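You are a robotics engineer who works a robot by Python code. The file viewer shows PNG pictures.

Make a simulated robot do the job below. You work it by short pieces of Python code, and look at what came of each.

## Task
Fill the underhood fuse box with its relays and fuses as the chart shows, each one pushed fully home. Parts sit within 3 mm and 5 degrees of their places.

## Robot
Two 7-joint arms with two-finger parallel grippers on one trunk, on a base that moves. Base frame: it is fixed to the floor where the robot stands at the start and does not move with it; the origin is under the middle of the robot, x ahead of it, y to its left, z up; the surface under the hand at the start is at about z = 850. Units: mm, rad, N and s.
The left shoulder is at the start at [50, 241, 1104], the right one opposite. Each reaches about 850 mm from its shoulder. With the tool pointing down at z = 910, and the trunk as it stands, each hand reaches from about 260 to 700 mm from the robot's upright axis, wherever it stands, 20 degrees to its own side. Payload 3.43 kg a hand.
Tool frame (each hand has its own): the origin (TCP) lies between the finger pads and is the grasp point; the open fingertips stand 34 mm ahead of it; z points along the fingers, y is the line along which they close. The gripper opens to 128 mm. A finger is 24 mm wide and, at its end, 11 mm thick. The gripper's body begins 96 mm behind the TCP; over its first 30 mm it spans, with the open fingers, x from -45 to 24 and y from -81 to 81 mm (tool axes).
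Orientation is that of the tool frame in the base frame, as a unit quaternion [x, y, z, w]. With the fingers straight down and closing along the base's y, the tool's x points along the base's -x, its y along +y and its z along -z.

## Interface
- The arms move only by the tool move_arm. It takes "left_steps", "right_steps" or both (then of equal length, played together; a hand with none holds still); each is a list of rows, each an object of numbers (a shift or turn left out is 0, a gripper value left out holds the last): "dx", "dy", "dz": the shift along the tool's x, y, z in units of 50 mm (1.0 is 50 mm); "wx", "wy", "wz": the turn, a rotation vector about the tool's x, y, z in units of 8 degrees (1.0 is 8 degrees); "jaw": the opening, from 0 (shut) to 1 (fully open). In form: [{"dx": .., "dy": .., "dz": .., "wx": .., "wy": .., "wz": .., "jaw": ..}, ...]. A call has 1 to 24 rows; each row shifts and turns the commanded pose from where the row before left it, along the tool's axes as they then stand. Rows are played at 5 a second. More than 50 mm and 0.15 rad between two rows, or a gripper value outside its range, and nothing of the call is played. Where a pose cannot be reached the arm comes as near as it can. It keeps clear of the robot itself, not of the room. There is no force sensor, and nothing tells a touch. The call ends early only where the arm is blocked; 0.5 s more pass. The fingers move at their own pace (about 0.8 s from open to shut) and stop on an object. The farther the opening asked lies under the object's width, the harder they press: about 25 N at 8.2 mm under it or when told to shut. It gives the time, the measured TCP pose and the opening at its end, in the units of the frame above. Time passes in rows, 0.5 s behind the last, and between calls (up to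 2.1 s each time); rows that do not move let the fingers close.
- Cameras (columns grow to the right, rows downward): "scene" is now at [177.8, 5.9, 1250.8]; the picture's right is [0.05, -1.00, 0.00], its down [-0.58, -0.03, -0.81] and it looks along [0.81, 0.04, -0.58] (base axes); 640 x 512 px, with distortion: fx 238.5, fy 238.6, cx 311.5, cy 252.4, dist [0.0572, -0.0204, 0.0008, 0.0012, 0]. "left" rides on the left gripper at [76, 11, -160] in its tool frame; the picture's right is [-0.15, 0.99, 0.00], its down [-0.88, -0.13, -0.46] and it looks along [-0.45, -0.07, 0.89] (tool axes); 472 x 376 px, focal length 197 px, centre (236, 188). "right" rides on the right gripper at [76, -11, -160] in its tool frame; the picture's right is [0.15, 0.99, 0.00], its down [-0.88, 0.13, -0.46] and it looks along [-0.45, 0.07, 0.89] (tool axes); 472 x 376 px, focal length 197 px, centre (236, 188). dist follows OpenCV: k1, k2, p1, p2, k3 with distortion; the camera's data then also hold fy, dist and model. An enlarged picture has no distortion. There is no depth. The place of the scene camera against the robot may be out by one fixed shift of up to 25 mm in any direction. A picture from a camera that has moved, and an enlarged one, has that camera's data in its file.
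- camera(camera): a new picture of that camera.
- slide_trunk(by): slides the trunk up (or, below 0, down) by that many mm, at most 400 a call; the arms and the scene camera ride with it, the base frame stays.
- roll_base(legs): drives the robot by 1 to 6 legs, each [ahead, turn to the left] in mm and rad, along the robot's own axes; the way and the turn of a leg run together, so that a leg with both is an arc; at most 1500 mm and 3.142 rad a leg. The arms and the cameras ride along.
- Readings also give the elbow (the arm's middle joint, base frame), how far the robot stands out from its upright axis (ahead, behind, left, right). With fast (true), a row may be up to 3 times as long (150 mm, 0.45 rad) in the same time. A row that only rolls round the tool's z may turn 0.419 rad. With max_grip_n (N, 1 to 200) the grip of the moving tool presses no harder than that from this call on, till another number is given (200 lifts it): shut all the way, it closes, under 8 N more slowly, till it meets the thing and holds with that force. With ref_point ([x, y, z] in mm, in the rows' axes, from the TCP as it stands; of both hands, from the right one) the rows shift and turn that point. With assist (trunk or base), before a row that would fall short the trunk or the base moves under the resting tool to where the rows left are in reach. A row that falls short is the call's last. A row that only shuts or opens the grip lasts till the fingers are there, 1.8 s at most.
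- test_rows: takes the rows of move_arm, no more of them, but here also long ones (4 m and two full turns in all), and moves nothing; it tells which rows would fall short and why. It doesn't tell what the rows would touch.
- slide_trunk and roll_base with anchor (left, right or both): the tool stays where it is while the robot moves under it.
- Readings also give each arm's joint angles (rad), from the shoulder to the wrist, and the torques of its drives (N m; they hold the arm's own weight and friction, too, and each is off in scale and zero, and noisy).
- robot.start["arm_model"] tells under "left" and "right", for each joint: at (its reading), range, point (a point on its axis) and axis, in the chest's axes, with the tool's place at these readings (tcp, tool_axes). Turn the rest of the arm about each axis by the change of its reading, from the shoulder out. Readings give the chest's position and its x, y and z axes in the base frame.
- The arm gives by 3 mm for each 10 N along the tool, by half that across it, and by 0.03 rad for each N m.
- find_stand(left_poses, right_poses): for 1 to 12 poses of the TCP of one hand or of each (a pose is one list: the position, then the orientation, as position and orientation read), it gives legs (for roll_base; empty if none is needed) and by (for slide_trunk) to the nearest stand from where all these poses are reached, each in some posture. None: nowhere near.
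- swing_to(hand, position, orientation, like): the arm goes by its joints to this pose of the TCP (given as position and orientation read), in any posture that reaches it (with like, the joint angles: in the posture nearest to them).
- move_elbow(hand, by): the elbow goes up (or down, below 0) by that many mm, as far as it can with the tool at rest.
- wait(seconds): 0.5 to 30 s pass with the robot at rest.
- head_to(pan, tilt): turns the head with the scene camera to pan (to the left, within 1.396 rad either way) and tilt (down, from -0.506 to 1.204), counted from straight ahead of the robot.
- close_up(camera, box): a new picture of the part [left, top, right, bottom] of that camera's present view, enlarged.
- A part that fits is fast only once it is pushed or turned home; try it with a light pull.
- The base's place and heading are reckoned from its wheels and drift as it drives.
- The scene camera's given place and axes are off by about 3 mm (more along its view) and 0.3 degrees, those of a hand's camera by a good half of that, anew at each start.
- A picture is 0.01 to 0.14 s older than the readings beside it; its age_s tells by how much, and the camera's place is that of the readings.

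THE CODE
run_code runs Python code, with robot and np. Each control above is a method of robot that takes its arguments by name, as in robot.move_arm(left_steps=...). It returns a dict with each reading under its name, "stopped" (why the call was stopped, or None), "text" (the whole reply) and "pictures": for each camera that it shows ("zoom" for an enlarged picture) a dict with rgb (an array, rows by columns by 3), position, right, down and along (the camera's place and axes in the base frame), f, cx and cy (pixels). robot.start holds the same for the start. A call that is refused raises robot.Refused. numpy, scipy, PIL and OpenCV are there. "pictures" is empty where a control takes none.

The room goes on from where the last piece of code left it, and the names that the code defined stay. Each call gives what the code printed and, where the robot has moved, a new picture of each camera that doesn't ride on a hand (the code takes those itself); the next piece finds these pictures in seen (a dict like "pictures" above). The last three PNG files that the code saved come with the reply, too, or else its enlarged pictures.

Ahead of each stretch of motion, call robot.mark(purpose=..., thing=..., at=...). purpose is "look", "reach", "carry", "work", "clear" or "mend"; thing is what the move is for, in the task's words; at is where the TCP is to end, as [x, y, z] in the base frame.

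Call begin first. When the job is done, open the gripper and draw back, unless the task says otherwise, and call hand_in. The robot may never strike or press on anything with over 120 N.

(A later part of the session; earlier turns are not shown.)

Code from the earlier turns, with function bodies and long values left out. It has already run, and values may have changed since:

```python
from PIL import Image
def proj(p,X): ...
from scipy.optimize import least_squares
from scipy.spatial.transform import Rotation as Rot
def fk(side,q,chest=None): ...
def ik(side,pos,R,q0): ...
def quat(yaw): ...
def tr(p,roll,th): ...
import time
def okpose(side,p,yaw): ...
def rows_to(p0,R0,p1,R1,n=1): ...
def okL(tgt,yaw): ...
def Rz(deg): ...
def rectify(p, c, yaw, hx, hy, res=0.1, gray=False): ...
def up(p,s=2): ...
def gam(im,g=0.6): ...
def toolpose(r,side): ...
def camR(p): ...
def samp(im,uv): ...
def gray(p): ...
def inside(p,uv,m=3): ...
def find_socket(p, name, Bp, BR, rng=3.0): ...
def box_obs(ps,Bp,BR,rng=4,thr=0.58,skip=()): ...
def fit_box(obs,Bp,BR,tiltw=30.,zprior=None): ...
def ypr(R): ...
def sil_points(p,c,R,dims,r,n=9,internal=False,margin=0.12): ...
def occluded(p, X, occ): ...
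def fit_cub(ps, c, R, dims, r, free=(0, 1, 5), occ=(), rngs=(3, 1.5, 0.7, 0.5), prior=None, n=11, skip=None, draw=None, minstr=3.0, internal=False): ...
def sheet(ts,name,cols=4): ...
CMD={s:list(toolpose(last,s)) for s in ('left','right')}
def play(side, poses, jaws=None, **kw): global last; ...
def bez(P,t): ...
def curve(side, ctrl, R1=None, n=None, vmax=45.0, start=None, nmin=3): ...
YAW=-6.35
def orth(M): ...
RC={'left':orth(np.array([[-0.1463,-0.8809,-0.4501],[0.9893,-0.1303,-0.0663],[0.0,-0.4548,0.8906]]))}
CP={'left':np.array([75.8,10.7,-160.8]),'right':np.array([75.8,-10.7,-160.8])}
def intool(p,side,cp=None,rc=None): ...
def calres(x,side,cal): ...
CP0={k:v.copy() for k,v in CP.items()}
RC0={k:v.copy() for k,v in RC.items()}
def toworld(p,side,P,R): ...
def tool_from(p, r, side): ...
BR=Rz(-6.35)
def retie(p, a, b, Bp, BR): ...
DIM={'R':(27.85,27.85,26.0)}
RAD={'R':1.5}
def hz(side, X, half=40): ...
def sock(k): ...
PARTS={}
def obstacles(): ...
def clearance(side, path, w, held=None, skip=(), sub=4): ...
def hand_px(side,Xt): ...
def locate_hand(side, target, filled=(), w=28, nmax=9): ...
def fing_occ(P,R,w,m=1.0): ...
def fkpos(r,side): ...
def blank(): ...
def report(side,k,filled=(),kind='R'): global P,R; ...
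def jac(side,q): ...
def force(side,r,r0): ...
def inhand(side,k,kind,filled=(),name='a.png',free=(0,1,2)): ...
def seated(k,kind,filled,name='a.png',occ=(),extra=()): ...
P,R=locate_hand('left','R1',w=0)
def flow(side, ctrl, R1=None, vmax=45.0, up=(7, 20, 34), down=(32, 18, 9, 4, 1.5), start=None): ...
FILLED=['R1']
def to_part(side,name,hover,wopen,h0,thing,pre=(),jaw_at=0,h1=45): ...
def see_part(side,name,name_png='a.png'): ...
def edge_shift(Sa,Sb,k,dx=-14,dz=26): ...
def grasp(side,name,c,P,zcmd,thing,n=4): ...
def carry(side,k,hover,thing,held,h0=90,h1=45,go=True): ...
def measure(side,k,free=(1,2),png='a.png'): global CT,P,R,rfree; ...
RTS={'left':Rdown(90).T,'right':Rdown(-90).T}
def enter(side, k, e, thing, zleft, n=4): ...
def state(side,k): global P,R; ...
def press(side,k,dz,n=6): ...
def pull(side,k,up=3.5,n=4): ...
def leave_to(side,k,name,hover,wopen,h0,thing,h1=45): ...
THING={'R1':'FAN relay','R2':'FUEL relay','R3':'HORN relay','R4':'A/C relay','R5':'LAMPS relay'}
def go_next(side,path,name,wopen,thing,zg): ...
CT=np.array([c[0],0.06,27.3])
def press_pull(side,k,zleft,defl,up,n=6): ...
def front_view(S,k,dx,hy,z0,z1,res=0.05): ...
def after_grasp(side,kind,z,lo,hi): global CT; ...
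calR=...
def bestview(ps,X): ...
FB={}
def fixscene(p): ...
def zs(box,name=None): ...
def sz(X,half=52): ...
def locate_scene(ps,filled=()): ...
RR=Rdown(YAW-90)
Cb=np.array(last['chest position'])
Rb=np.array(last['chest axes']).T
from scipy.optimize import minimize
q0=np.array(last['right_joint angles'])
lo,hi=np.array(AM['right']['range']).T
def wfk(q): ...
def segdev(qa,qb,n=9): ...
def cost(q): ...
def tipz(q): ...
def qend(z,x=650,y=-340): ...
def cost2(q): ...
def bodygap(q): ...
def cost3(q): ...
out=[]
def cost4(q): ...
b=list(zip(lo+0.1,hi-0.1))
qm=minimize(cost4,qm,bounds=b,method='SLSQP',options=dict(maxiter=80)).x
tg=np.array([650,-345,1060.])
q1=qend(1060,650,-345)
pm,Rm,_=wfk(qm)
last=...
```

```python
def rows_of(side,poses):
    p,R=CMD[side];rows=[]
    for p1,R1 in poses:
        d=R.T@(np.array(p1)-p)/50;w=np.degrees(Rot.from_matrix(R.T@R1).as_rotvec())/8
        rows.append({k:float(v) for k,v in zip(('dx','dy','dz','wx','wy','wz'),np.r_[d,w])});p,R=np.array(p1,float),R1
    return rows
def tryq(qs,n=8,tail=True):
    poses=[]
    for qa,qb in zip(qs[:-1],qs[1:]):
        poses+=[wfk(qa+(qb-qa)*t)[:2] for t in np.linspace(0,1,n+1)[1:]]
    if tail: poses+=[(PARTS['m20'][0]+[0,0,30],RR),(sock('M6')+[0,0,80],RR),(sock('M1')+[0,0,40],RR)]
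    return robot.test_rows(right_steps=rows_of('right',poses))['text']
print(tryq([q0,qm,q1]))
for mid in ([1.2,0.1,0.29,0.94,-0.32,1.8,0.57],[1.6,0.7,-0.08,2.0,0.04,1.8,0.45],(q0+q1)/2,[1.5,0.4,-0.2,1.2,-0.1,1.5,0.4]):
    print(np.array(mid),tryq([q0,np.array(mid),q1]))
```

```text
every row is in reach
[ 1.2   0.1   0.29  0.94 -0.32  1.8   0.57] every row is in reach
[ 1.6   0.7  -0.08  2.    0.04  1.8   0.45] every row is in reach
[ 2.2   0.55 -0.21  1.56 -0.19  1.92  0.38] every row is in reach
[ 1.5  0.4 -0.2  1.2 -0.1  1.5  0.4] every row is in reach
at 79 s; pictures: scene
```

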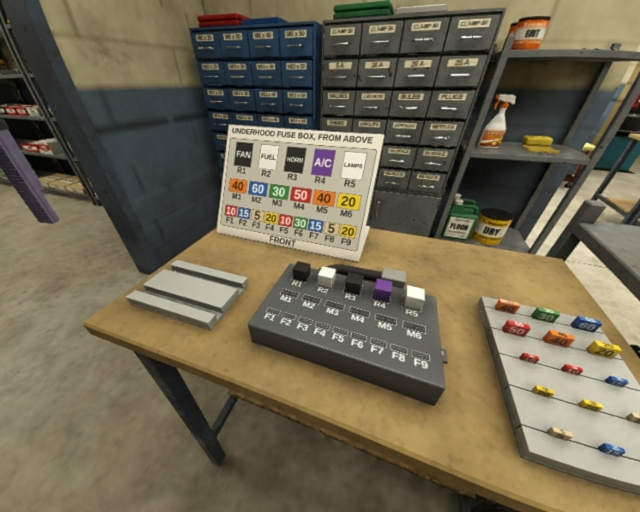

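```python
pA,RA=CMD['right'];pB=PARTS['m20'][0]+[0,0,150];RB=RR
def detour(bump,tilt,n=16):
    rv=Rot.from_matrix(RB@RA.T).as_rotvec();out=[]
    for t in np.linspace(0,1,n+1)[1:]:
        s=np.sin(np.pi*t);out.append((pA+(pB-pA)*t+np.array(bump)*s,(Rot.from_rotvec(np.radians(tilt)*s)*Rot.from_rotvec(rv*t)).as_matrix()@RA))
    return out
tail=[(PARTS['m20'][0]+[0,0,30],RR),(sock('M6')+[0,0,80],RR),(sock('M1')+[0,0,40],RR)]
found=[];t0=time.time()
for bx in (0,-100,-200,-280):
  for by in (0,100,200):
    for bz in (0,80):
      for ty in (0,25,50):
        ps=detour((bx,by,bz),(0,ty,0));L=np.linalg.norm(np.diff([pA]+[p for p,_ in ps],axis=0),axis=1).sum()
        if 'every row' in robot.test_rows(right_steps=rows_of('right',ps+tail))['text']: found.append((round(L+4*ty),round(L),bx,by,bz,ty))
print(sorted(found)[:15],len(found),time.time()-t0)
```

```text
[] 0 20.45710325241089
at 79 s; pictures: scene
```

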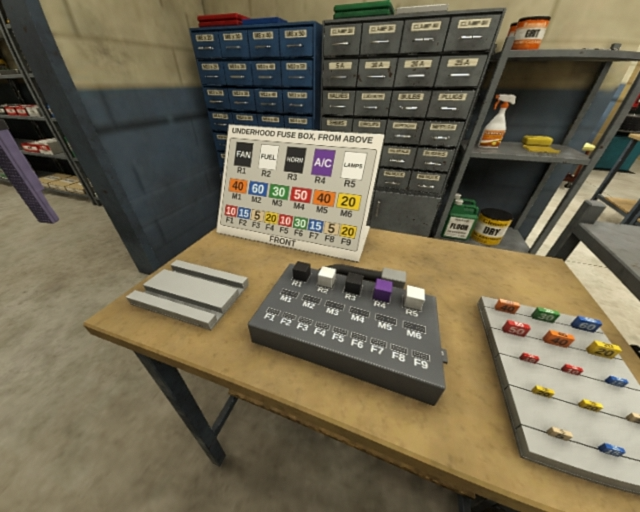

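```python
q1=qend(1050,648,-352)
def qarc(qc,t): return (1-t)**2*q0+2*t*(1-t)*qc+t*t*q1
def cost5(qc):
    qs=[qarc(qc,t) for t in np.linspace(0,1,13)];W=[wfk(q) for q in qs];Ps=np.array([w[0] for w in W])
    L=np.linalg.norm(np.diff(Ps,axis=0),axis=1).sum();A=sum(np.linalg.norm(Rot.from_matrix(a[1].T@b[1]).as_rotvec()) for a,b in zip(W[:-1],W[1:]))
    pen=sum(3*max(0,85-bodygap(q))+3*max(0,1060-w[2][2])+3*max(0,1050-w[0][2])+2000*np.maximum(0,np.maximum(lo+0.05-q,q-hi+0.05)).sum() for q,w in zip(qs[1:-1],W[1:-1]))
    return L+200*A+pen
best=None
for init in ([1.0,0.7,0,2.2,0.2,1.9,0.4],[0.9,0.2,0,1.2,0,1.9,0.4],(q0+q1)/2):
    s=minimize(cost5,np.array(init),method='SLSQP',options=dict(maxiter=60));print(s.x,round(s.fun))
    if best is None or s.fun<best.fun:best=s
qc=best.x;ts=np.linspace(0,1,201);W=[wfk(qarc(qc,t)) for t in ts]
for i in range(0,201,20):print('   tcp',W[i][0],'z',W[i][1][:,2],'elbow',W[i][2],'gap',round(bodygap(qarc(qc,ts[i]))))
dl=np.array([np.linalg.norm(b[0]-a[0]) for a,b in zip(W[:-1],W[1:])]);da=np.array([np.linalg.norm(Rot.from_matrix(a[1].T@b[1]).as_rotvec()) for a,b in zip(W[:-1],W[1:])])
print(dl.sum(),da.sum(),np.maximum(dl/48,da/0.145).sum())
poses=[(W[i][0],W[i][1]) for i in range(10,201,10)]
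print(robot.test_rows(right_steps=rows_of('right',poses+tail))['text'])
```

```text
[ 0.39  2.1   0.56  2.34 -0.84  1.97 -1.15] 1691
[ 0.32  1.86  0.53  2.11 -0.67  1.97 -0.95] 1696
[ 0.85  2.28  0.02  2.23 -0.48  1.97 -1.29] 1675
   tcp [ 577.47 -442.82 1151.84] z [ 0.  0. -1.] elbow [ 506.39 -168.23 1288.04] gap 146
   tcp [ 360.91 -520.49 1112.37] z [-0.41  0.19 -0.89] elbow [ 543.41 -296.77 1219.26] gap 135
   tcp [ 220.72 -456.81 1173.66] z [-0.53  0.49 -0.69] elbow [ 517.01 -397.74 1160.7 ] gap 143
   tcp [ 210.4  -353.66 1244.65] z [-0.4   0.72 -0.57] elbow [ 462.57 -464.45 1130.03] gap 106
   tcp [ 281.74 -280.96 1271.55] z [-0.19  0.79 -0.58] elbow [ 407.42 -502.15 1120.9 ] gap 87
   tcp [ 373.78 -257.45 1252.68] z [-0.03  0.75 -0.66] elbow [ 365.03 -520.44 1120.9 ] gap 85
   tcp [ 452.97 -269.99 1206.17] z [ 0.05  0.65 -0.76] elbow [ 340.12 -527.88 1121.18] gap 108
   tcp [ 512.33 -296.52 1148.88] z [ 0.06  0.54 -0.84] elbow [ 334.13 -529.45 1119.19] gap 109
   tcp [ 558.65 -320.08 1093.66] z [ 0.02  0.42 -0.91] elbow [ 347.21 -526.11 1119.06] gap 120
   tcp [ 601.78 -335.68 1054.17] z [-0.02  0.25 -0.97] elbow [ 376.3  -515.5  1131.04] gap 135
   tcp [ 648.   -352.   1050.01] z [-0. -0. -1.] elbow [ 410.08 -493.39 1168.67] gap 150
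1117.9423800560944 2.8820485472235386 24.29571205445879
every row is in reach
at 79 s; pictures: scene
```

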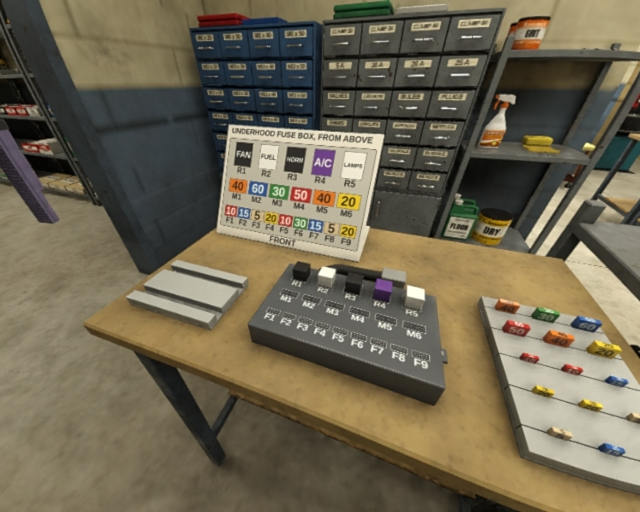

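```python
cs=np.r_[0,np.cumsum(np.maximum(dl/48,da/0.143))]
v=np.array([0.3,0.7]+[1]*18+[0.6]);u=np.cumsum(v);tt=np.interp(u,cs,ts);print(tt[-1])
off=pA-W[0][0]
poses=[(wfk(qarc(qc,t))[0]+off*(1-t),wfk(qarc(qc,t))[1]) for t in tt]
t=robot.test_rows(right_steps=rows_of('right',poses+tail))['text'];print(t);assert 'every row' in t
robot.mark(purpose='reach',thing='20 A maxi fuse',at=list(map(float,PARTS['m20'][0]+[0,0,28])))
r=play('right',poses,[None]*6+[22]+[None]*14)
print(r['right_joint angles'],r['right_elbow'],qarc(qc,tt[-1]))
assert not r['stopped']
ERR={'tray':np.zeros(3),'box':np.zeros(3)}
tgt=np.r_[PARTS['m20'][0][:2],923.2+34+12]
p0=CMD['right'][0]
path=flow('right',[p0+[50,-25,-50],tgt+[0,0,90],tgt+[0,0,50],tgt],RR,up=(12,24,30),down=(28,18,9,4,1.5),vmax=32)
print(len(path),np.array([p for p,_ in path]),[round(float(np.degrees(np.arccos(min(1,-R[2,2])))),1) for _,R in path],play('right',path,test=True))
```

```text
0.7130691736007244
every row is in reach
t=83.8 right cmd [ 518.66 -300.38 1141.22] meas-cmd [0.64 2.78 1.28] rot(deg) [-0.11 -0.14  0.02] w 22.2 chest [172.4, 1.4, 1103.3] 
[1.136, 1.513, -0.237, 1.876, -0.817, 1.981, -0.798] [345.7, -525.3, 1113.2] [ 1.64  1.56 -0.78  1.88 -0.8   1.95 -0.83]
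12 [[ 526.28 -304.11 1133.98]
 [ 542.32 -311.59 1120.42]
 [ 563.23 -320.85 1104.48]
 [ 585.82 -330.44 1087.68]
 [ 607.83 -339.49 1069.86]
 [ 627.79 -347.49 1049.38]
 [ 642.66 -353.33 1024.44]
 [ 648.8  -355.69  999.35]
 [ 649.86 -356.1   982.67]
 [ 649.95 -356.14  974.31]
 [ 649.96 -356.14  970.59]
 [ 649.96 -356.14  969.2 ]] [30.2, 26.8, 22.7, 18.2, 13.8, 9.3, 4.9, 1.0, 0.0, 0.0, 0.0, 0.0] every row is in reach
at 84 s; pictures: scene
```

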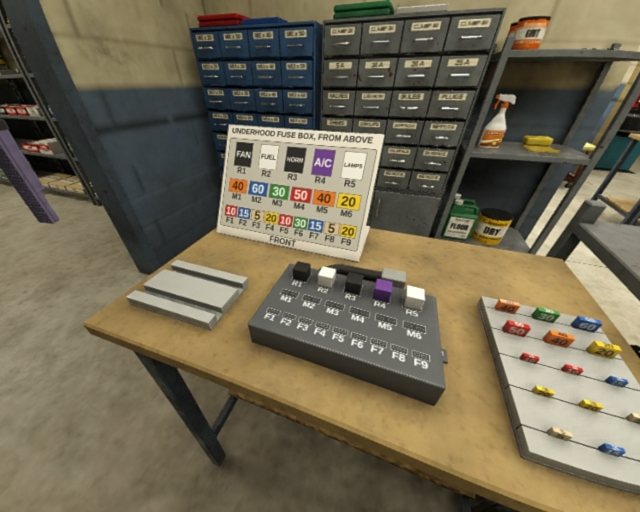

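```python
r=play('right',path);print(r['right_joint angles'],r['right_elbow'])
def see_part(side,name,name_png='a.png'):
    c0,kind=PARTS[name];P,R=toolpose(last,side);h=hz(side,R.T@(c0-P),34);P,R=tool_from(h,last,side);R=CMD[side][1]
    P[2]=0.5*(P[2]+CMD[side][0][2]+ERR['tray'][2])+ZT
    H=toworld(h,side,P,R);dr=[]
    c,Rr,d,info=fit_cub([H],c0,Rz(YAW),DIM[kind],RAD[kind],free=(0,1,5),draw=dr,occ=fing_occ(P,R,last[side+'_gripper_width'],1),rngs=(2.5,1.5,0.7,0.5),prior=[.01,.01,.05])
    print(name,c,c-c0,ypr(Rr),info,'tool',P,'part-tool',c-P);sheet(dr,name_png);global HH;HH=H;return c,P,Rr
ZT=0
c,P,Rr=see_part('right','m20')
Image.fromarray(gam(up(HH,3))).save('b.png')
```

```text
t=86.5 right cmd [ 649.96 -356.14  969.2 ] meas-cmd [ 0.64 -1.26  1.7 ] rot(deg) [ 0.16 -0.01 -0.14] w 22.2 chest [172.3, 0.1, 1106.7] 
[1.513, 1.328, -1.182, 1.761, -1.518, 1.897, -0.845] [406.7, -505.3, 1107.7]
m20 [ 649.78 -356.11  912.2 ] [-0.18  0.02  0.  ] [-6.15  0.    0.  ] {'n': 66, 'inl': 57, 'mad': 0.057} tool [ 649.33 -356.7   970.03] part-tool [  0.45   0.59 -57.83]
at 87 s; pictures: scene, a.png, b.png
```

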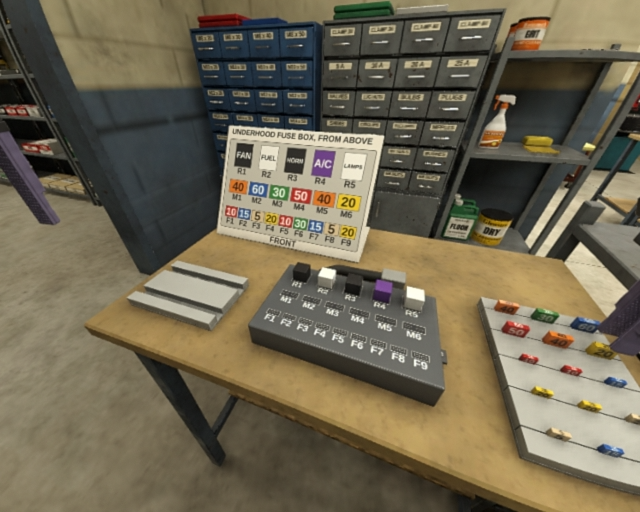

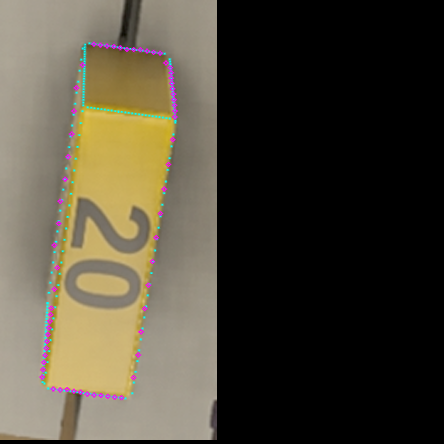

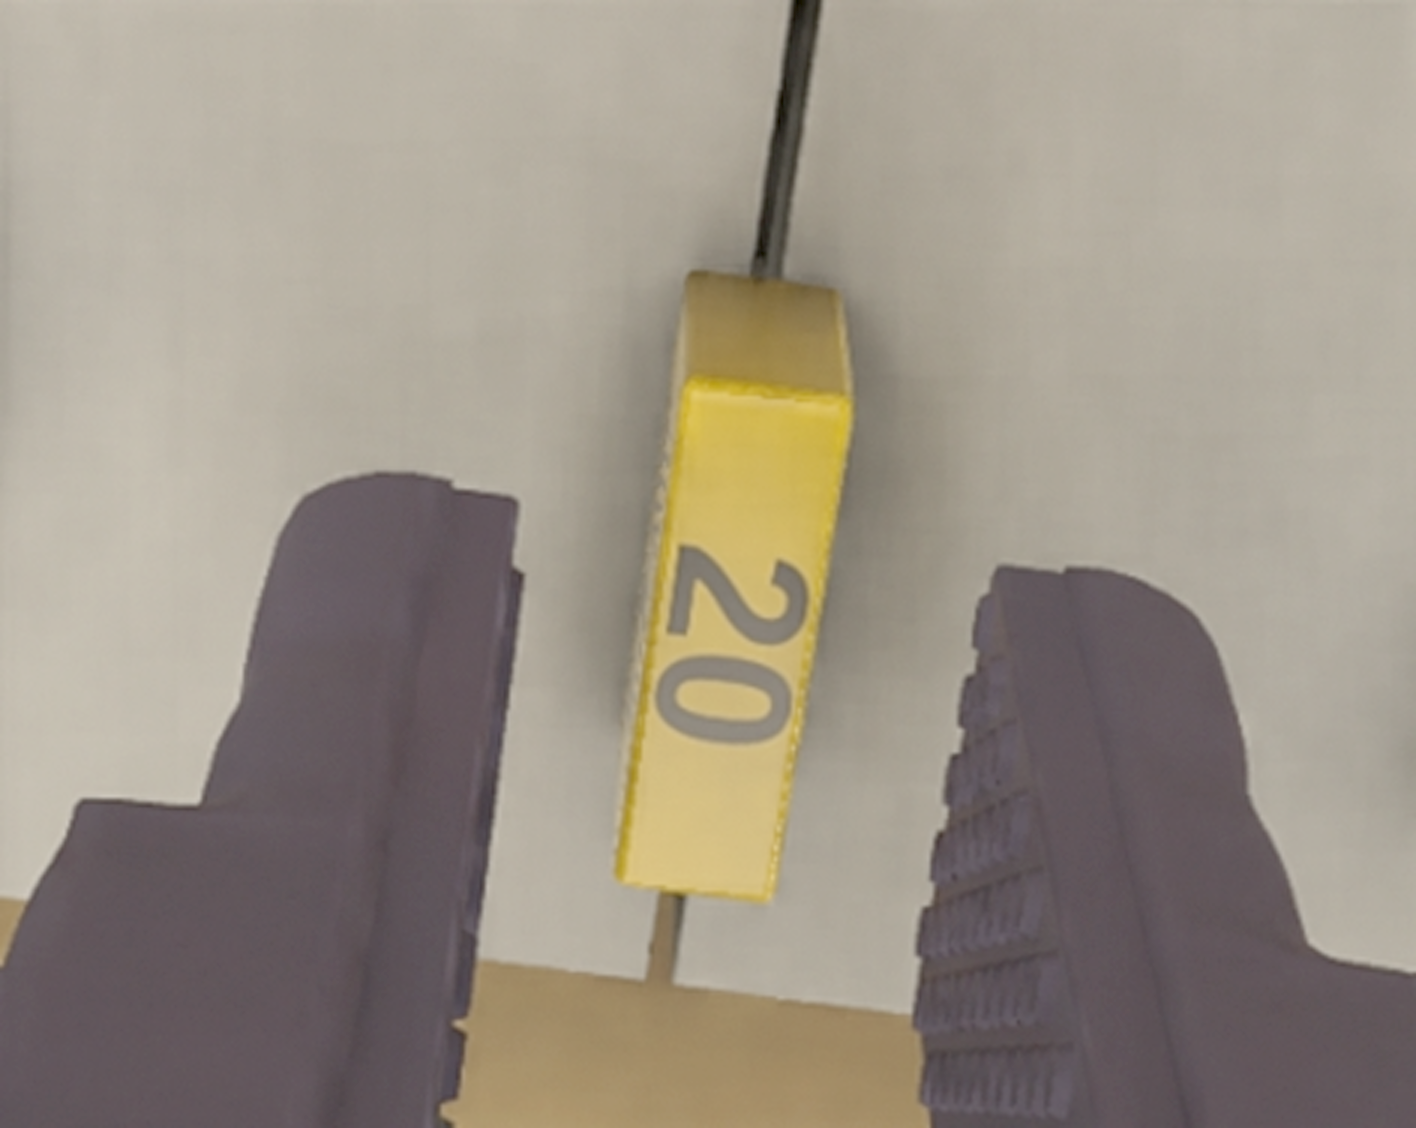

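```python
calR2=calR+[(HH,(517/3,500/3),1,-1,22.2),(HH,(998/3,567/3),1,1,22.2)]
CP['right']=CP0['right'].copy();RC['right']=RC0['right'].copy()
s=least_squares(calres,[0,0,0,11.64,0.87,0],args=('right',calR2));print(s.x,s.fun)
CP['right']=CP0['right']+s.x[:3];RC['right']=Rz(s.x[5])@RC0['right']
def locate_tray(side,names):
    P,R=toolpose(last,side);R=CMD[side][1];rays=[]
    for k in names:
        c0,kind=PARTS[k];H=toworld(hz(side,R.T@(c0-P),36),side,P,R)
        c,Rr,d,info=fit_cub([H],c0,Rz(YAW),DIM[kind],RAD[kind],free=(0,1),occ=fing_occ(P,R,last[side+'_gripper_width'],1),rngs=(2.5,1.5,0.7,0.5))
        if info['inl']>30: rays.append((c0,c-H['position'],H['position']))
    def f(x):
        o=[]
        for c0,d,o0 in rays:
            d=Rz(x[3])@d;o1=P+x[:3]+Rz(x[3])@(o0-P);X=o1+d*(c0[2]-o1[2])/d[2];o+=list(X[:2]-c0[:2])
        return o
    s=least_squares(f,np.zeros(4));print(' tray: n',len(rays),'tool',P+s.x[:3],'minus reading',s.x[:3],'minus cmd',P+s.x[:3]-CMD[side][0],'yaw %.2f'%s.x[3],'rms %.2f'%np.std(s.fun));return P+s.x[:3]
Pt=locate_tray('right',['m20','m40b','m50','m30','m40a','f10b','f10a','f20b'])
```

```text
[ 0.91 -0.06  1.73 11.73  0.86  0.2 ] [ 0.06  0.19  0.   -0.21  0.02 -0.17  0.05  0.24 -0.07 -0.01 -0.06 -0.04]
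 tray: n 8 tool [ 649.6  -356.57  970.63] minus reading [-1.    0.83 -0.27] minus cmd [-0.36 -0.44  1.43] yaw -0.05 rms 0.08
at 87 s; pictures: 655_zoom.png, 656_zoom.png, 657_zoom.png
```

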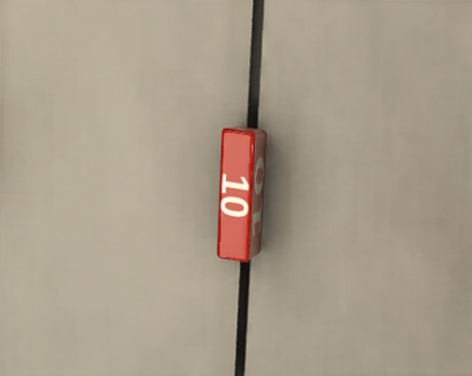

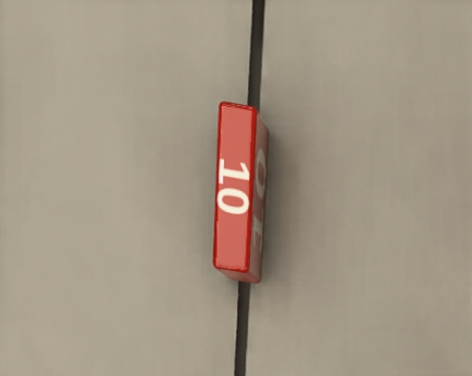

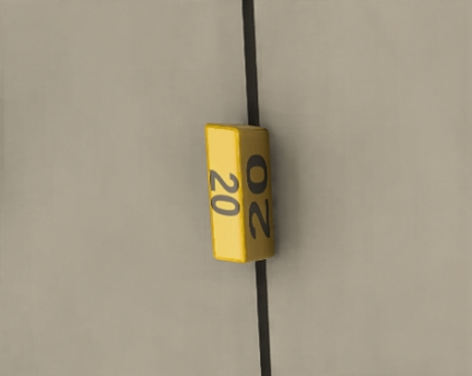

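```python
THING.update(M1='40 A maxi fuse',M2='60 A maxi fuse',M3='30 A maxi fuse',M4='50 A maxi fuse',M5='40 A maxi fuse',M6='20 A maxi fuse',F1='10 A fuse',F2='15 A fuse',F3='5 A fuse',F4='20 A fuse',F5='10 A fuse',F6='30 A fuse',F7='15 A fuse',F8='5 A fuse',F9='20 A fuse')
r=grasp('right','m20',PARTS['m20'][0],Pt,939.7,THING['M6'])
dr=after_grasp('right','M',28.5,5.5,10);sheet(dr,'b.png')
ERR['box']=np.array([-0.3,-0.3,0.8])
path=carry('right','M6',929.4+28.5+11+13+5,THING['M6'],(14.5,4.5,53),h0=90,h1=50,go=False)
t=play('right',path,test=True);print(t);assert 'every row' in t
r=carry('right','M6',929.4+28.5+11+13+5,THING['M6'],(14.5,4.5,53),h0=90,h1=50);print(r['right_joint angles'],r['right_elbow'])
e=measure('right','M6')
s4=sz(sock('M6')+[0,0,15],36);Image.fromarray(gam(up(s4,2),0.7)).save('c.png')
```

```text
t=88.3 right cmd [ 650.32 -355.7   939.7 ] meas-cmd [1.48 1.1  1.9 ] rot(deg) [ 0.16 -0.01 -0.14] w 7.9 chest [172.3, 0.1, 1106.7] 
 held at [-0.57  0.06 28.5 ] {'n': 45, 'inl': 36, 'mad': 0.05}
14 {'box': 3.7, 'R5': 22.3, 'm40b': 23.7}
every row is in reach
14 {'box': 3.7, 'R5': 22.3, 'm40b': 23.7}
t=91.5 right cmd [610.12 -81.34 986.1 ] meas-cmd [-0.32  0.54  0.4 ] rot(deg) [ 0.16 -0.01 -0.14] w 7.8 chest [171.9, -0.4, 1102.4] 
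[1.869, 0.7, -1.548, 1.868, -1.288, 1.705, -0.093] [530.9, -365.6, 1176.0]
 hand: sockets ['F5', 'F6', 'F7', 'F8', 'F9', 'M4', 'M5'] rms 0.023 tool [609.83 -81.37 986.57] minus reading [ 0.03 -0.57  0.07] rot [ 0.18 -0.02  0.02]
 scene: sockets 11 rms 0.020 [ 0.06 -0.13 -0.06] [-6.28  0.   -0.  ]
{'n': 64, 'inl': 57, 'mad': 0.066} in tool [-0.5  -0.   28.45] to seat [-0.03  0.44 17.72] [-6.33  0.    0.18] true-cmd [-0.3  -0.03  0.47]
at 92 s; pictures: scene, b.png, a.png, c.png
```

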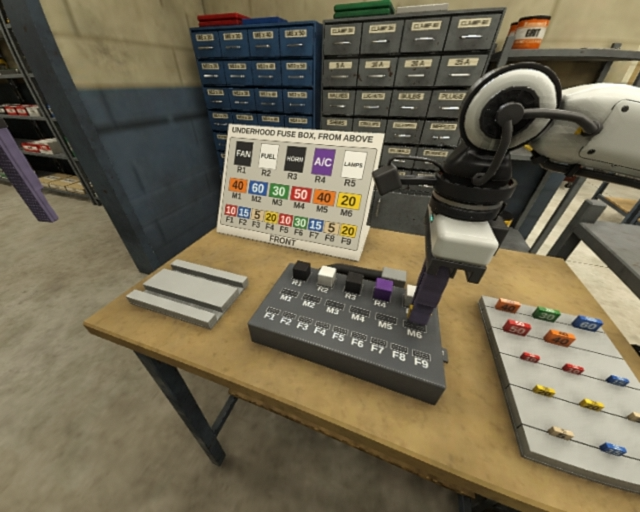

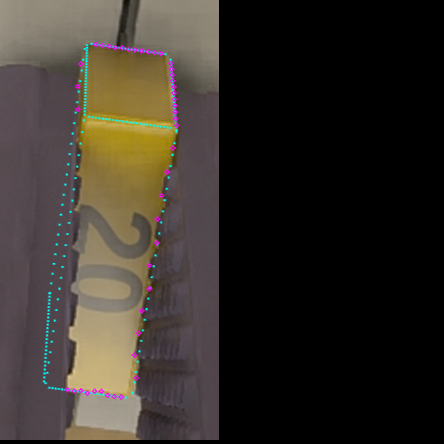

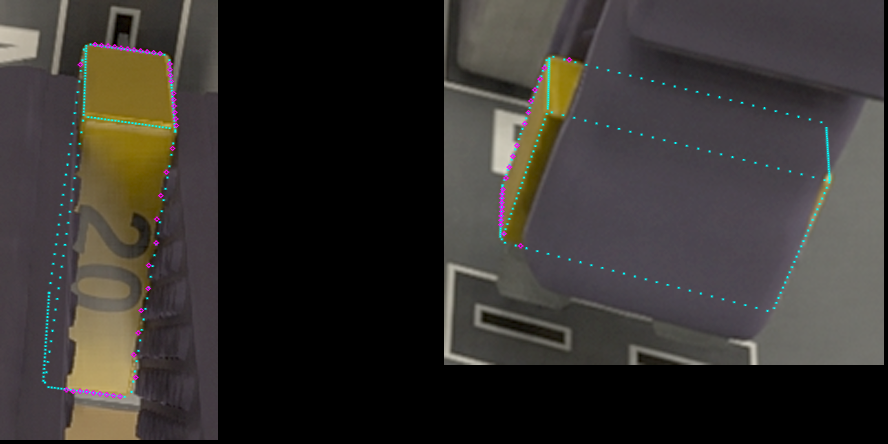

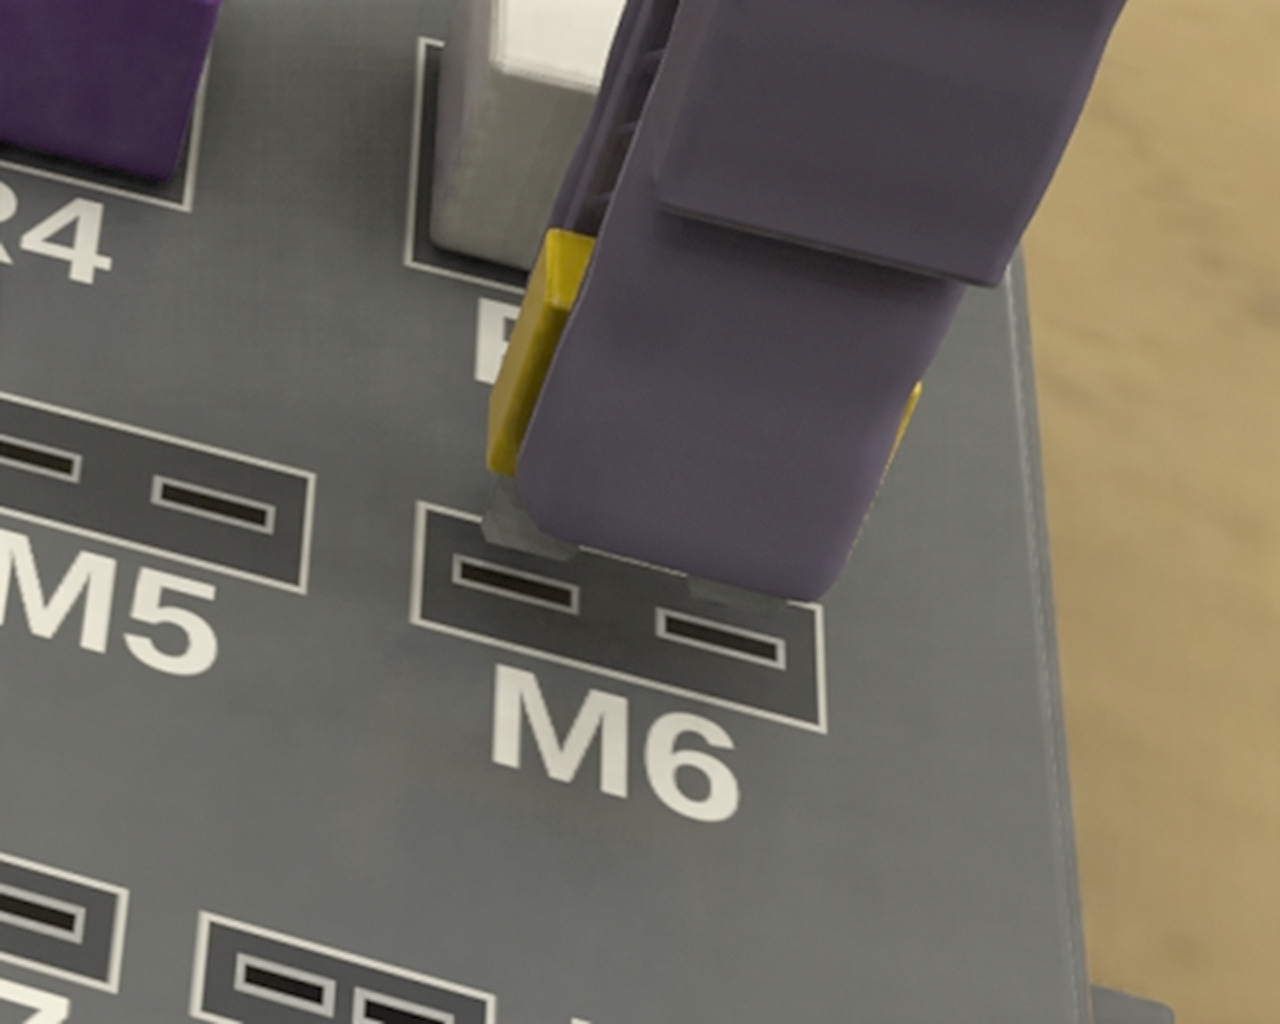

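```python
e=enter('right','M6',e,THING['M6'],7.5)
assert e[2]<10.8
e=press('right','M6',7.5+12,n=5);blank()
```

```text
t=92.7 right cmd [610.1  -81.78 975.88] meas-cmd [ 0.1  -0.52  2.52] rot(deg) [ 0.08 -0.09 -0.14] w 7.8 chest [171.7, -0.5, 1102.4] 
 hand: sockets ['F5', 'F6', 'F7', 'F8', 'F9', 'M4', 'M5'] rms 0.025 tool [609.88 -81.46 978.53] minus reading [-0.32  0.84  0.13] rot [ 0.1  -0.1   0.02]
  to seat (no slip) [0.08 0.31 9.68] true-cmd [-0.22  0.31  2.65] F [ 0.35  1.43 -3.55]
t=93.8 right cmd [610.1  -81.78 956.38] meas-cmd [ 1.1   0.08 11.92] rot(deg) [ 0.06 -0.41 -0.14] w 7.8 chest [170.9, -0.6, 1102.5] 
 hand: sockets ['F5', 'F6', 'F7', 'F8', 'F9', 'M4', 'M5'] rms 0.035 tool [609.6  -81.49 968.62] minus reading [-1.6   0.21  0.32] rot [ 0.1  -0.42 -0.  ]
  to seat (no slip) [-0.04  0.28 -0.23] true-cmd [-0.5   0.29 12.24] F [  2.1    4.24 -26.06]
at 94 s; pictures: scene, a.png
```

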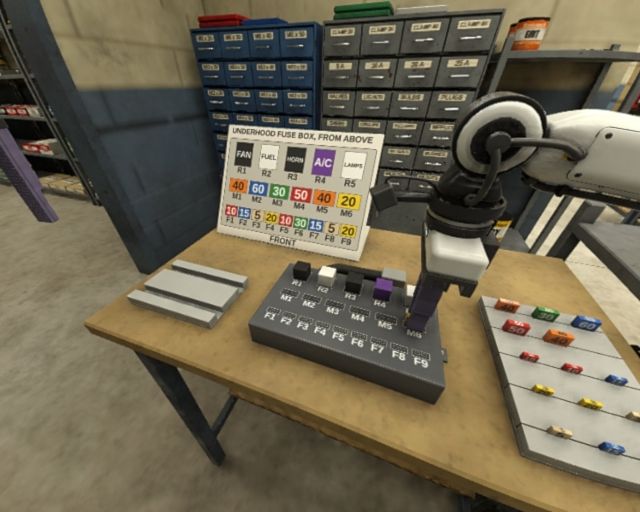

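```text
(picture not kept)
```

```python
def check_held(side,k,png='a.png',guess=None):
    kind=k[0]
    S=locate_scene([sz(sock(k)+[-10,-10,5]),sz(sock('M3')+[-25,0,0])],tuple(FILLED)+(k,))[0]
    g=toworld(hz(side,(0,0,35)),side,P,R);dr=[];best=None
    c0=P+R@CT
    for dz in (0,0.8,1.6,2.4):
        d_=[];o=fit_cub([g,S],c0+[0,0,dz],R@RTS[side],DIM[kind],RAD[kind],free=(1,2),draw=d_,occ=fing_occ(P,R,DIM[kind][0],0),rngs=(0.8,0.6,0.5))
        if best is None or o[3]['inl']>best[0][3]['inl']:best=(o,d_)
    (c,Rr,d,info),dr=best
    print(info,'in tool',R.T@(c-P),'slip %.2f'%(CT[2]-(R.T@(c-P))[2]),'to seat',BR.T@(c-sock(k))-[0,0,DIM[kind][2]/2]);sheet(dr,png)
check_held('right','M6')
```

```text
scene: sockets 11 rms 0.020 [-0.02 -0.07 -0.12] [-6.29  0.   -0.  ]
{'n': 68, 'inl': 62, 'mad': 0.025} in tool [-0.45  0.01 28.34] slip 0.11 to seat [-0.03  0.32 -0.12]
at 94 s; pictures: a.png
```

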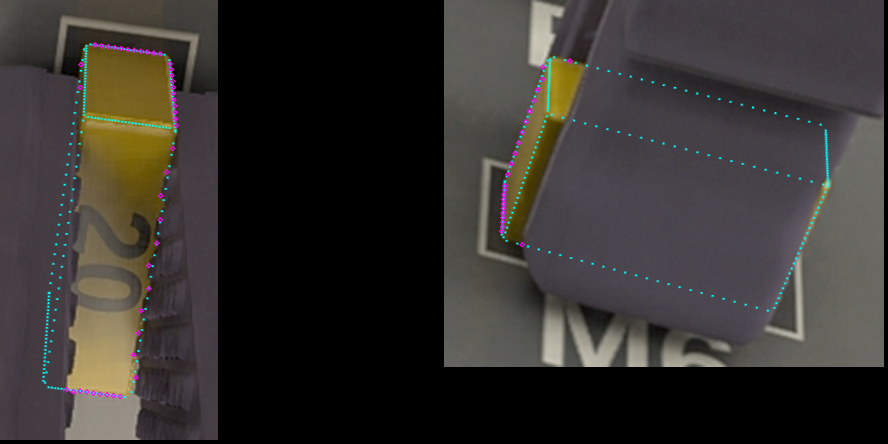

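```python
p0=CMD['right'][0];a=curve('right',[p0-[0,0,2]],n=2);b=curve('right',[np.r_[p0[:2],P[2]+2.0]],n=4,start=a[-1])
play('right',a+[a[-1]]+b);e=state('right','M6');check_held('right','M6')
```

```text
t=95.4 right cmd [610.1  -81.78 970.62] meas-cmd [ 1.5   0.18 -2.22] rot(deg) [-0.09 -0.08 -0.14] w 7.8 chest [172.6, 0.3, 1101.4] 
 hand: sockets ['F5', 'F6', 'F7', 'F8', 'F9', 'M4', 'M5'] rms 0.031 tool [609.87 -81.37 968.76] minus reading [-1.73  0.23  0.36] rot [-0.04 -0.09  0.02]
  to seat (no slip) [ 0.07  0.33 -0.08] true-cmd [-0.23  0.41 -1.85] F [-0.59  2.34  5.61]
 scene: sockets 11 rms 0.020 [ 0.   -0.13 -0.08] [-6.29  0.   -0.  ]
{'n': 68, 'inl': 61, 'mad': 0.034} in tool [-0.45 -0.   28.37] slip 0.08 to seat [ 0.07  0.38 -0.  ]
at 95 s; pictures: scene, a.png
```

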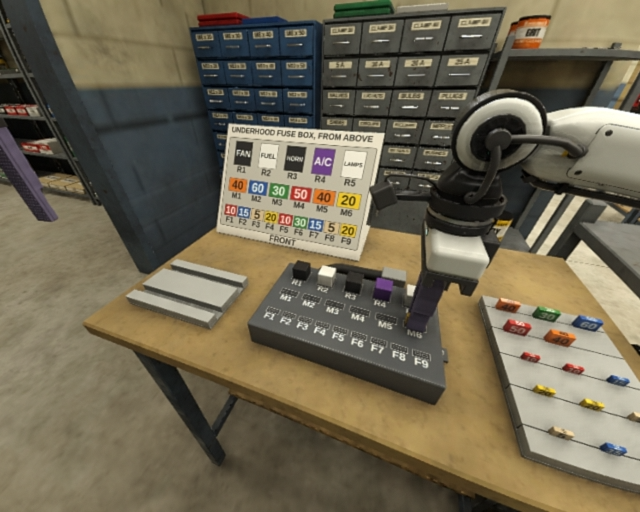

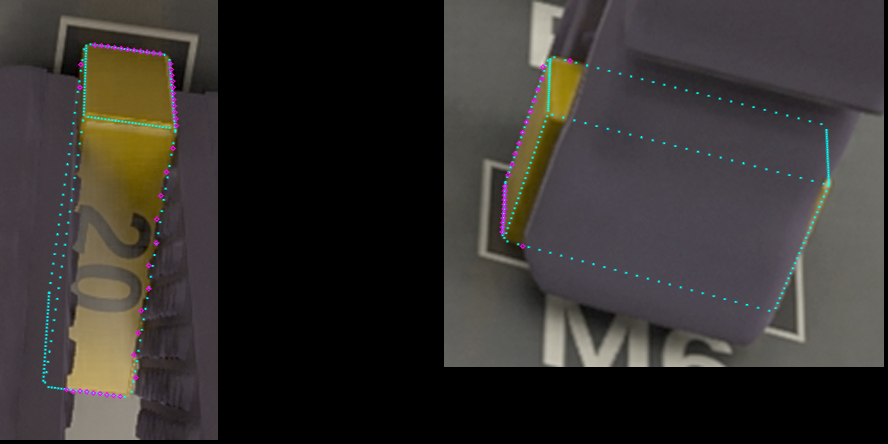

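```python
SPEC={'M':dict(top=923.2,zt=28.5,w=22,lo=5.5,hi=10,blade=12.5,held=(14.5,4.5,52.5)),'F':dict(top=913.65,zt=31.5,w=17,lo=1.5,hi=6,blade=7,held=(9.5,2.5,45))}
def fetch(prev,name,k,h0=95):
    global Pt
    sp=SPEC[k[0]];side='right'
    path=leave_to(side,prev,name,sp['top']+34+11,sp['w'],h0,THING[k],h1=55)
    t=play(side,path,test=True);assert 'every row' in t,t
    wrel=SPEC[prev[0]]['w']
    play(side,[tuple(CMD[side])],[wrel])
    zg=PARTS[name][0][2]+sp['zt']
    robot.mark(purpose='reach',thing=THING[k],at=list(map(float,np.r_[PARTS[name][0][:2],zg])))
    r=play(side,path,[None]*4+[sp['w']]+[None]*(len(path)-5));assert not r['stopped']
    seated(prev,prev[0],FILLED,name='c.png')
    c,P,Rr=see_part(side,name,'b.png');c0=PARTS[name][0]
    others=sorted([n for n in PARTS if n in FB],key=lambda n:np.linalg.norm(PARTS[n][0]-c0))
    P0,R0=toolpose(last,side);cam=toworld(dict(f=197.1,cx=236.,cy=188.),side,P0,R0)
    others=[n for n in others if (lambda uv:40<uv[0]<430 and 35<uv[1]<205)(proj(cam,PARTS[n][0])[0])][:6]
    if len(others)>=4: Pt=locate_tray(side,others)
    else: Pt=np.r_[P[:2]-(c-c0)[:2],P[2]]
    err=Pt-CMD[side][0];assert np.abs(err).max()<3 and np.linalg.norm((c-P)[:2]-(c0-Pt)[:2])<1.2,(err,c-P,c0-Pt)
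    ERR['tray']=0.5*ERR['tray']+0.5*err
    r=grasp(side,name,c0,Pt,zg-(0.5*err[2]+0.5),THING[k])
    return after_grasp(side,k[0],sp['zt'],sp['lo'],sp['hi'])
def bring(k,h0=90,h1=55):
    sp=SPEC[k[0]];hov=929.4+sp['zt']+DIM[k[0]][2]/2+sp['blade']+4.5
    path=carry('right',k,hov,THING[k],sp['held'],h0=h0,h1=h1,go=False);t=play('right',path,test=True);assert 'every row' in t,t
    r=carry('right',k,hov,THING[k],sp['held'],h0=h0,h1=h1);assert not r['stopped']
    e=measure('right',k);ERR['box']=0.4*ERR['box']+0.6*(P-CMD['right'][0]);return e
ERR['tray']=np.array([-0.3,-0.4,1.0]);ERR['box']=np.array([-0.3,0.1,0.5])
fetch('M6','m40b','M5');e=bring('M5')
```

```text
13 {'box': 8.8, 'R5': 15.8, 'm40b': 11.8, 'M6': 6.3}
t=96.2 right cmd [610.1  -81.78 970.62] meas-cmd [0.3  1.98 0.88] rot(deg) [-0.01 -0.16 -0.14] w 21.9 chest [172.3, 0.5, 1101.8] 
t=99.1 right cmd [ 656.34 -301.07  967.2 ] meas-cmd [-0.44  0.77  0.1 ] rot(deg) [-0.16  0.01 -0.14] w 21.9 chest [171.6, 0.3, 1105.5] 
 scene: sockets 12 rms 0.010 [-0.02 -0.13 -0.06] [-6.32 -0.    0.  ]
M6 {'n': 115, 'inl': 103, 'mad': 0.029} to socket [0.   0.4  0.17]
m40b [ 655.59 -300.91  912.2 ] [-0.45  0.56  0.  ] [-6.21  0.    0.  ] {'n': 64, 'inl': 51, 'mad': 0.069} tool [ 655.6  -300.01  967.9 ] part-tool [ -0.01  -0.9  -55.7 ]
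 tray: n 6 tool [ 656.17 -300.79  966.98] minus reading [ 0.27 -0.49 -0.32] minus cmd [-0.17  0.29 -0.22] yaw -0.04 rms 0.07
t=101.1 right cmd [ 656.21 -301.76  940.31] meas-cmd [-0.31  0.56 -0.01] rot(deg) [-0.16  0.01 -0.14] w 8.1 chest [171.6, 0.3, 1105.5] 
 held at [ 0.23  0.06 28.5 ] {'n': 42, 'inl': 35, 'mad': 0.05}
13 {'box': 3.5, 'R4': 22.3, 'R5': 23.4, 'm50': 24.6, 'M6': 6.9}
Traceback (most recent call last):
  File "code74", line 30, in <module>
    fetch('M6','m40b','M5');e=bring('M5')
                              ~~~~~^^^^^^
  File "code74", line 26, in bring
    path=carry('right',k,hov,THING[k],sp['held'],h0=h0,h1=h1,go=False);t=play('right',path,test=True);assert 'every row' in t,t
  File "code42", line 17, in carry
    assert all(v>7 for n,v in cl.items() if n!='box') and cl.get('box',9)>1.5
           ^^^^^^^^^^^^^^^^^^^^^^^^^^^^^^^^^^^^^^^^^^^^^^^^^^^^^^^^^^^^^^^^^^
AssertionError
at 101 s; pictures: scene, c.png, b.png
```

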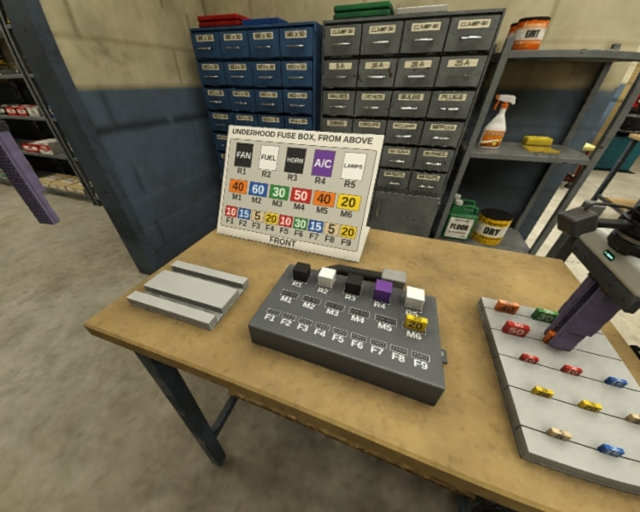

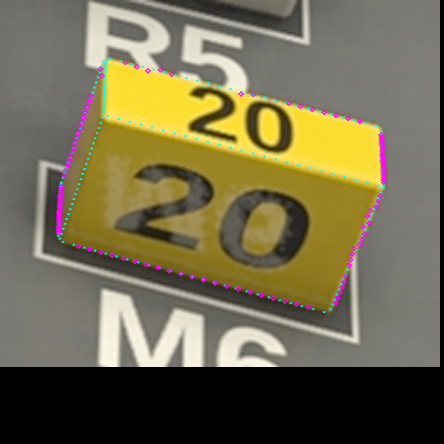

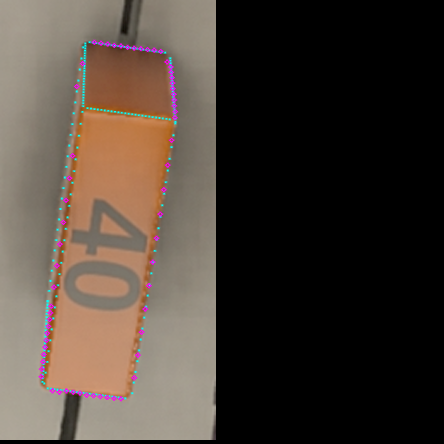

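```python
e=bring('M5',h0=100,h1=75)
```

```text
14 {'box': 3.5, 'R4': 22.3, 'M6': 11.2}
14 {'box': 3.5, 'R4': 22.3, 'M6': 11.2}
t=104.2 right cmd [614.79 -39.8  985.4 ] meas-cmd [0.21 1.2  1.  ] rot(deg) [-0.16  0.01 -0.14] w 8.1 chest [171.4, -0.1, 1104.0] 
 hand: sockets ['F4', 'F5', 'F6', 'F7', 'F8', 'F9', 'M3', 'M4'] rms 0.030 tool [614.7  -38.83 985.55] minus reading [-0.3  -0.23 -0.85] rot [-0.09 -0.01  0.06]
 scene: sockets 13 rms 0.015 [ 0.01 -0.05 -0.17] [-6.31 -0.   -0.  ]
{'n': 70, 'inl': 53, 'mad': 0.051} in tool [ 0.26  0.   28.56] to seat [ 0.12  0.88 16.59] [-6.29 -0.02 -0.09] true-cmd [-0.09  0.97  0.15]
at 104 s; pictures: scene, a.png
```

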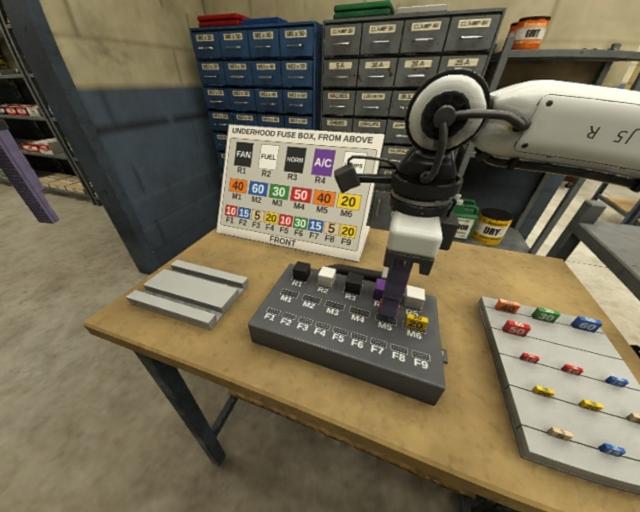

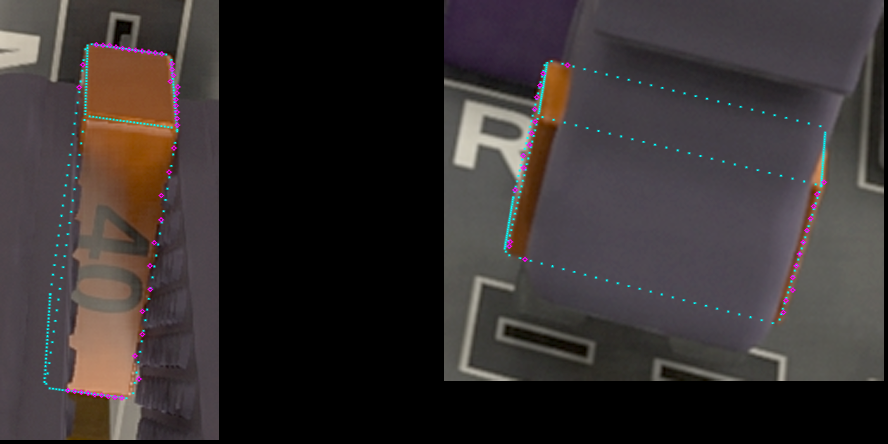

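```python
def seat_M(k,e,defl):
    e=enter('right',k,e,THING[k],7.5);assert e[2]<10.8,e
    e=press_pull('right',k,7.5,defl,2.0);assert e[2]<0.5,e
    check_held('right',k)
seat_M('M5',e,14.5)
fetch('M5','m50','M4');e=bring('M4',h0=100,h1=75)
```

```text
t=105.3 right cmd [614.57 -40.66 976.31] meas-cmd [0.63 0.76 1.69] rot(deg) [-0.01 -0.16 -0.14] w 8.0 chest [171.1, -0.1, 1104.1] 
 hand: sockets ['F4', 'F5', 'F6', 'F7', 'F8', 'F9', 'M4'] rms 0.038 tool [614.35 -39.68 978.74] minus reading [-0.85  0.22  0.74] rot [ 0.05 -0.18  0.05]
  to seat (no slip) [-0.05  0.07  9.79] true-cmd [-0.22  0.98  2.44] F [-0.42  1.63 -3.52]
t=107.7 right cmd [614.57 -40.66 970.81] meas-cmd [ 0.13  1.86 -1.11] rot(deg) [ 0.01  0.16 -0.14] w 8.0 chest [171.7, 0.0, 1103.5] 
 hand: sockets ['F4', 'F5', 'F6', 'F7', 'F8', 'F9', 'M3', 'M4'] rms 0.023 tool [614.75 -39.36 968.85] minus reading [ 0.05 -0.56 -0.85] rot [0.06 0.15 0.05]
  to seat (no slip) [ 0.14  0.42 -0.11] true-cmd [ 0.17  1.3  -1.96] F [-1.4  -0.79  7.97]
 scene: sockets 13 rms 0.018 [ 0.12 -0.1  -0.2 ] [-6.31 -0.   -0.  ]
{'n': 68, 'inl': 58, 'mad': 0.04} in tool [ 0.29  0.   28.4 ] slip 0.16 to seat [0.14 0.45 0.05]
13 {'box': 8.9, 'R4': 15.9, 'R5': 20.1, 'm50': 12.4, 'M6': 16.7, 'M5': 6.4}
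t=108.7 right cmd [614.57 -40.66 970.81] meas-cmd [0.43 0.26 1.59] rot(deg) [ 0.17  0.15 -0.14] w 21.8 chest [171.3, -0.1, 1104.0] 
t=111.6 right cmd [ 662.37 -246.71  967.81] meas-cmd [-0.17  1.41  1.79] rot(deg) [ 0.01  0.16 -0.14] w 21.8 chest [171.2, 0.5, 1105.0] 
 scene: sockets 12 rms 0.030 [ 0.15 -0.1  -0.25] [-6.28 -0.   -0.  ]
M5 {'n': 124, 'inl': 102, 'mad': 0.078} to socket [-0.    0.23  0.24]
m50 [ 661.76 -246.83  912.2 ] [-0.37 -0.07  0.  ] [-5.68  0.    0.  ] {'n': 64, 'inl': 55, 'mad': 0.088} tool [ 661.37 -245.11  968.25] part-tool [  0.38  -1.72 -56.05]
 tray: n 6 tool [ 661.84 -245.16  967.8 ] minus reading [-0.36  0.14 -1.8 ] minus cmd [-0.53  1.55 -0.01] yaw -0.07 rms 0.09
t=113.4 right cmd [ 662.66 -248.31  940.21] meas-cmd [0.74 0.51 1.39] rot(deg) [ 0.09  0.24 -0.14] w 8.0 chest [171.2, 0.5, 1105.0] 
 held at [ 1.47  0.12 28.5 ] {'n': 42, 'inl': 38, 'mad': 0.026}
14 {'box': 3.7, 'R3': 22.3, 'R4': 22.5, 'M5': 9.8}
14 {'box': 3.7, 'R3': 22.3, 'R4': 22.5, 'M5': 9.8}
t=116.5 right cmd [619.28   1.18 985.61] meas-cmd [0.32 0.52 1.89] rot(deg) [ 0.01  0.16 -0.14] w 7.9 chest [171.2, 0.5, 1104.9] 
 hand: sockets ['F2', 'F3', 'F4', 'F5', 'F6', 'F7', 'F8', 'M2', 'M3'] rms 0.025 tool [618.54   1.7  987.51] minus reading [-1.06 -0.    0.01] rot [0.07 0.15 0.09]
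 scene: sockets 13 rms 0.026 [ 0.16 -0.11 -0.2 ] [-6.29 -0.   -0.  ]
{'n': 77, 'inl': 51, 'mad': 0.1} in tool [ 1.62  0.   28.32] to seat [-0.63  0.01 18.79] [-6.26  0.16  0.05] true-cmd [-0.74  0.52  1.9 ]
at 117 s; pictures: scene, c.png, b.png, a.png
```

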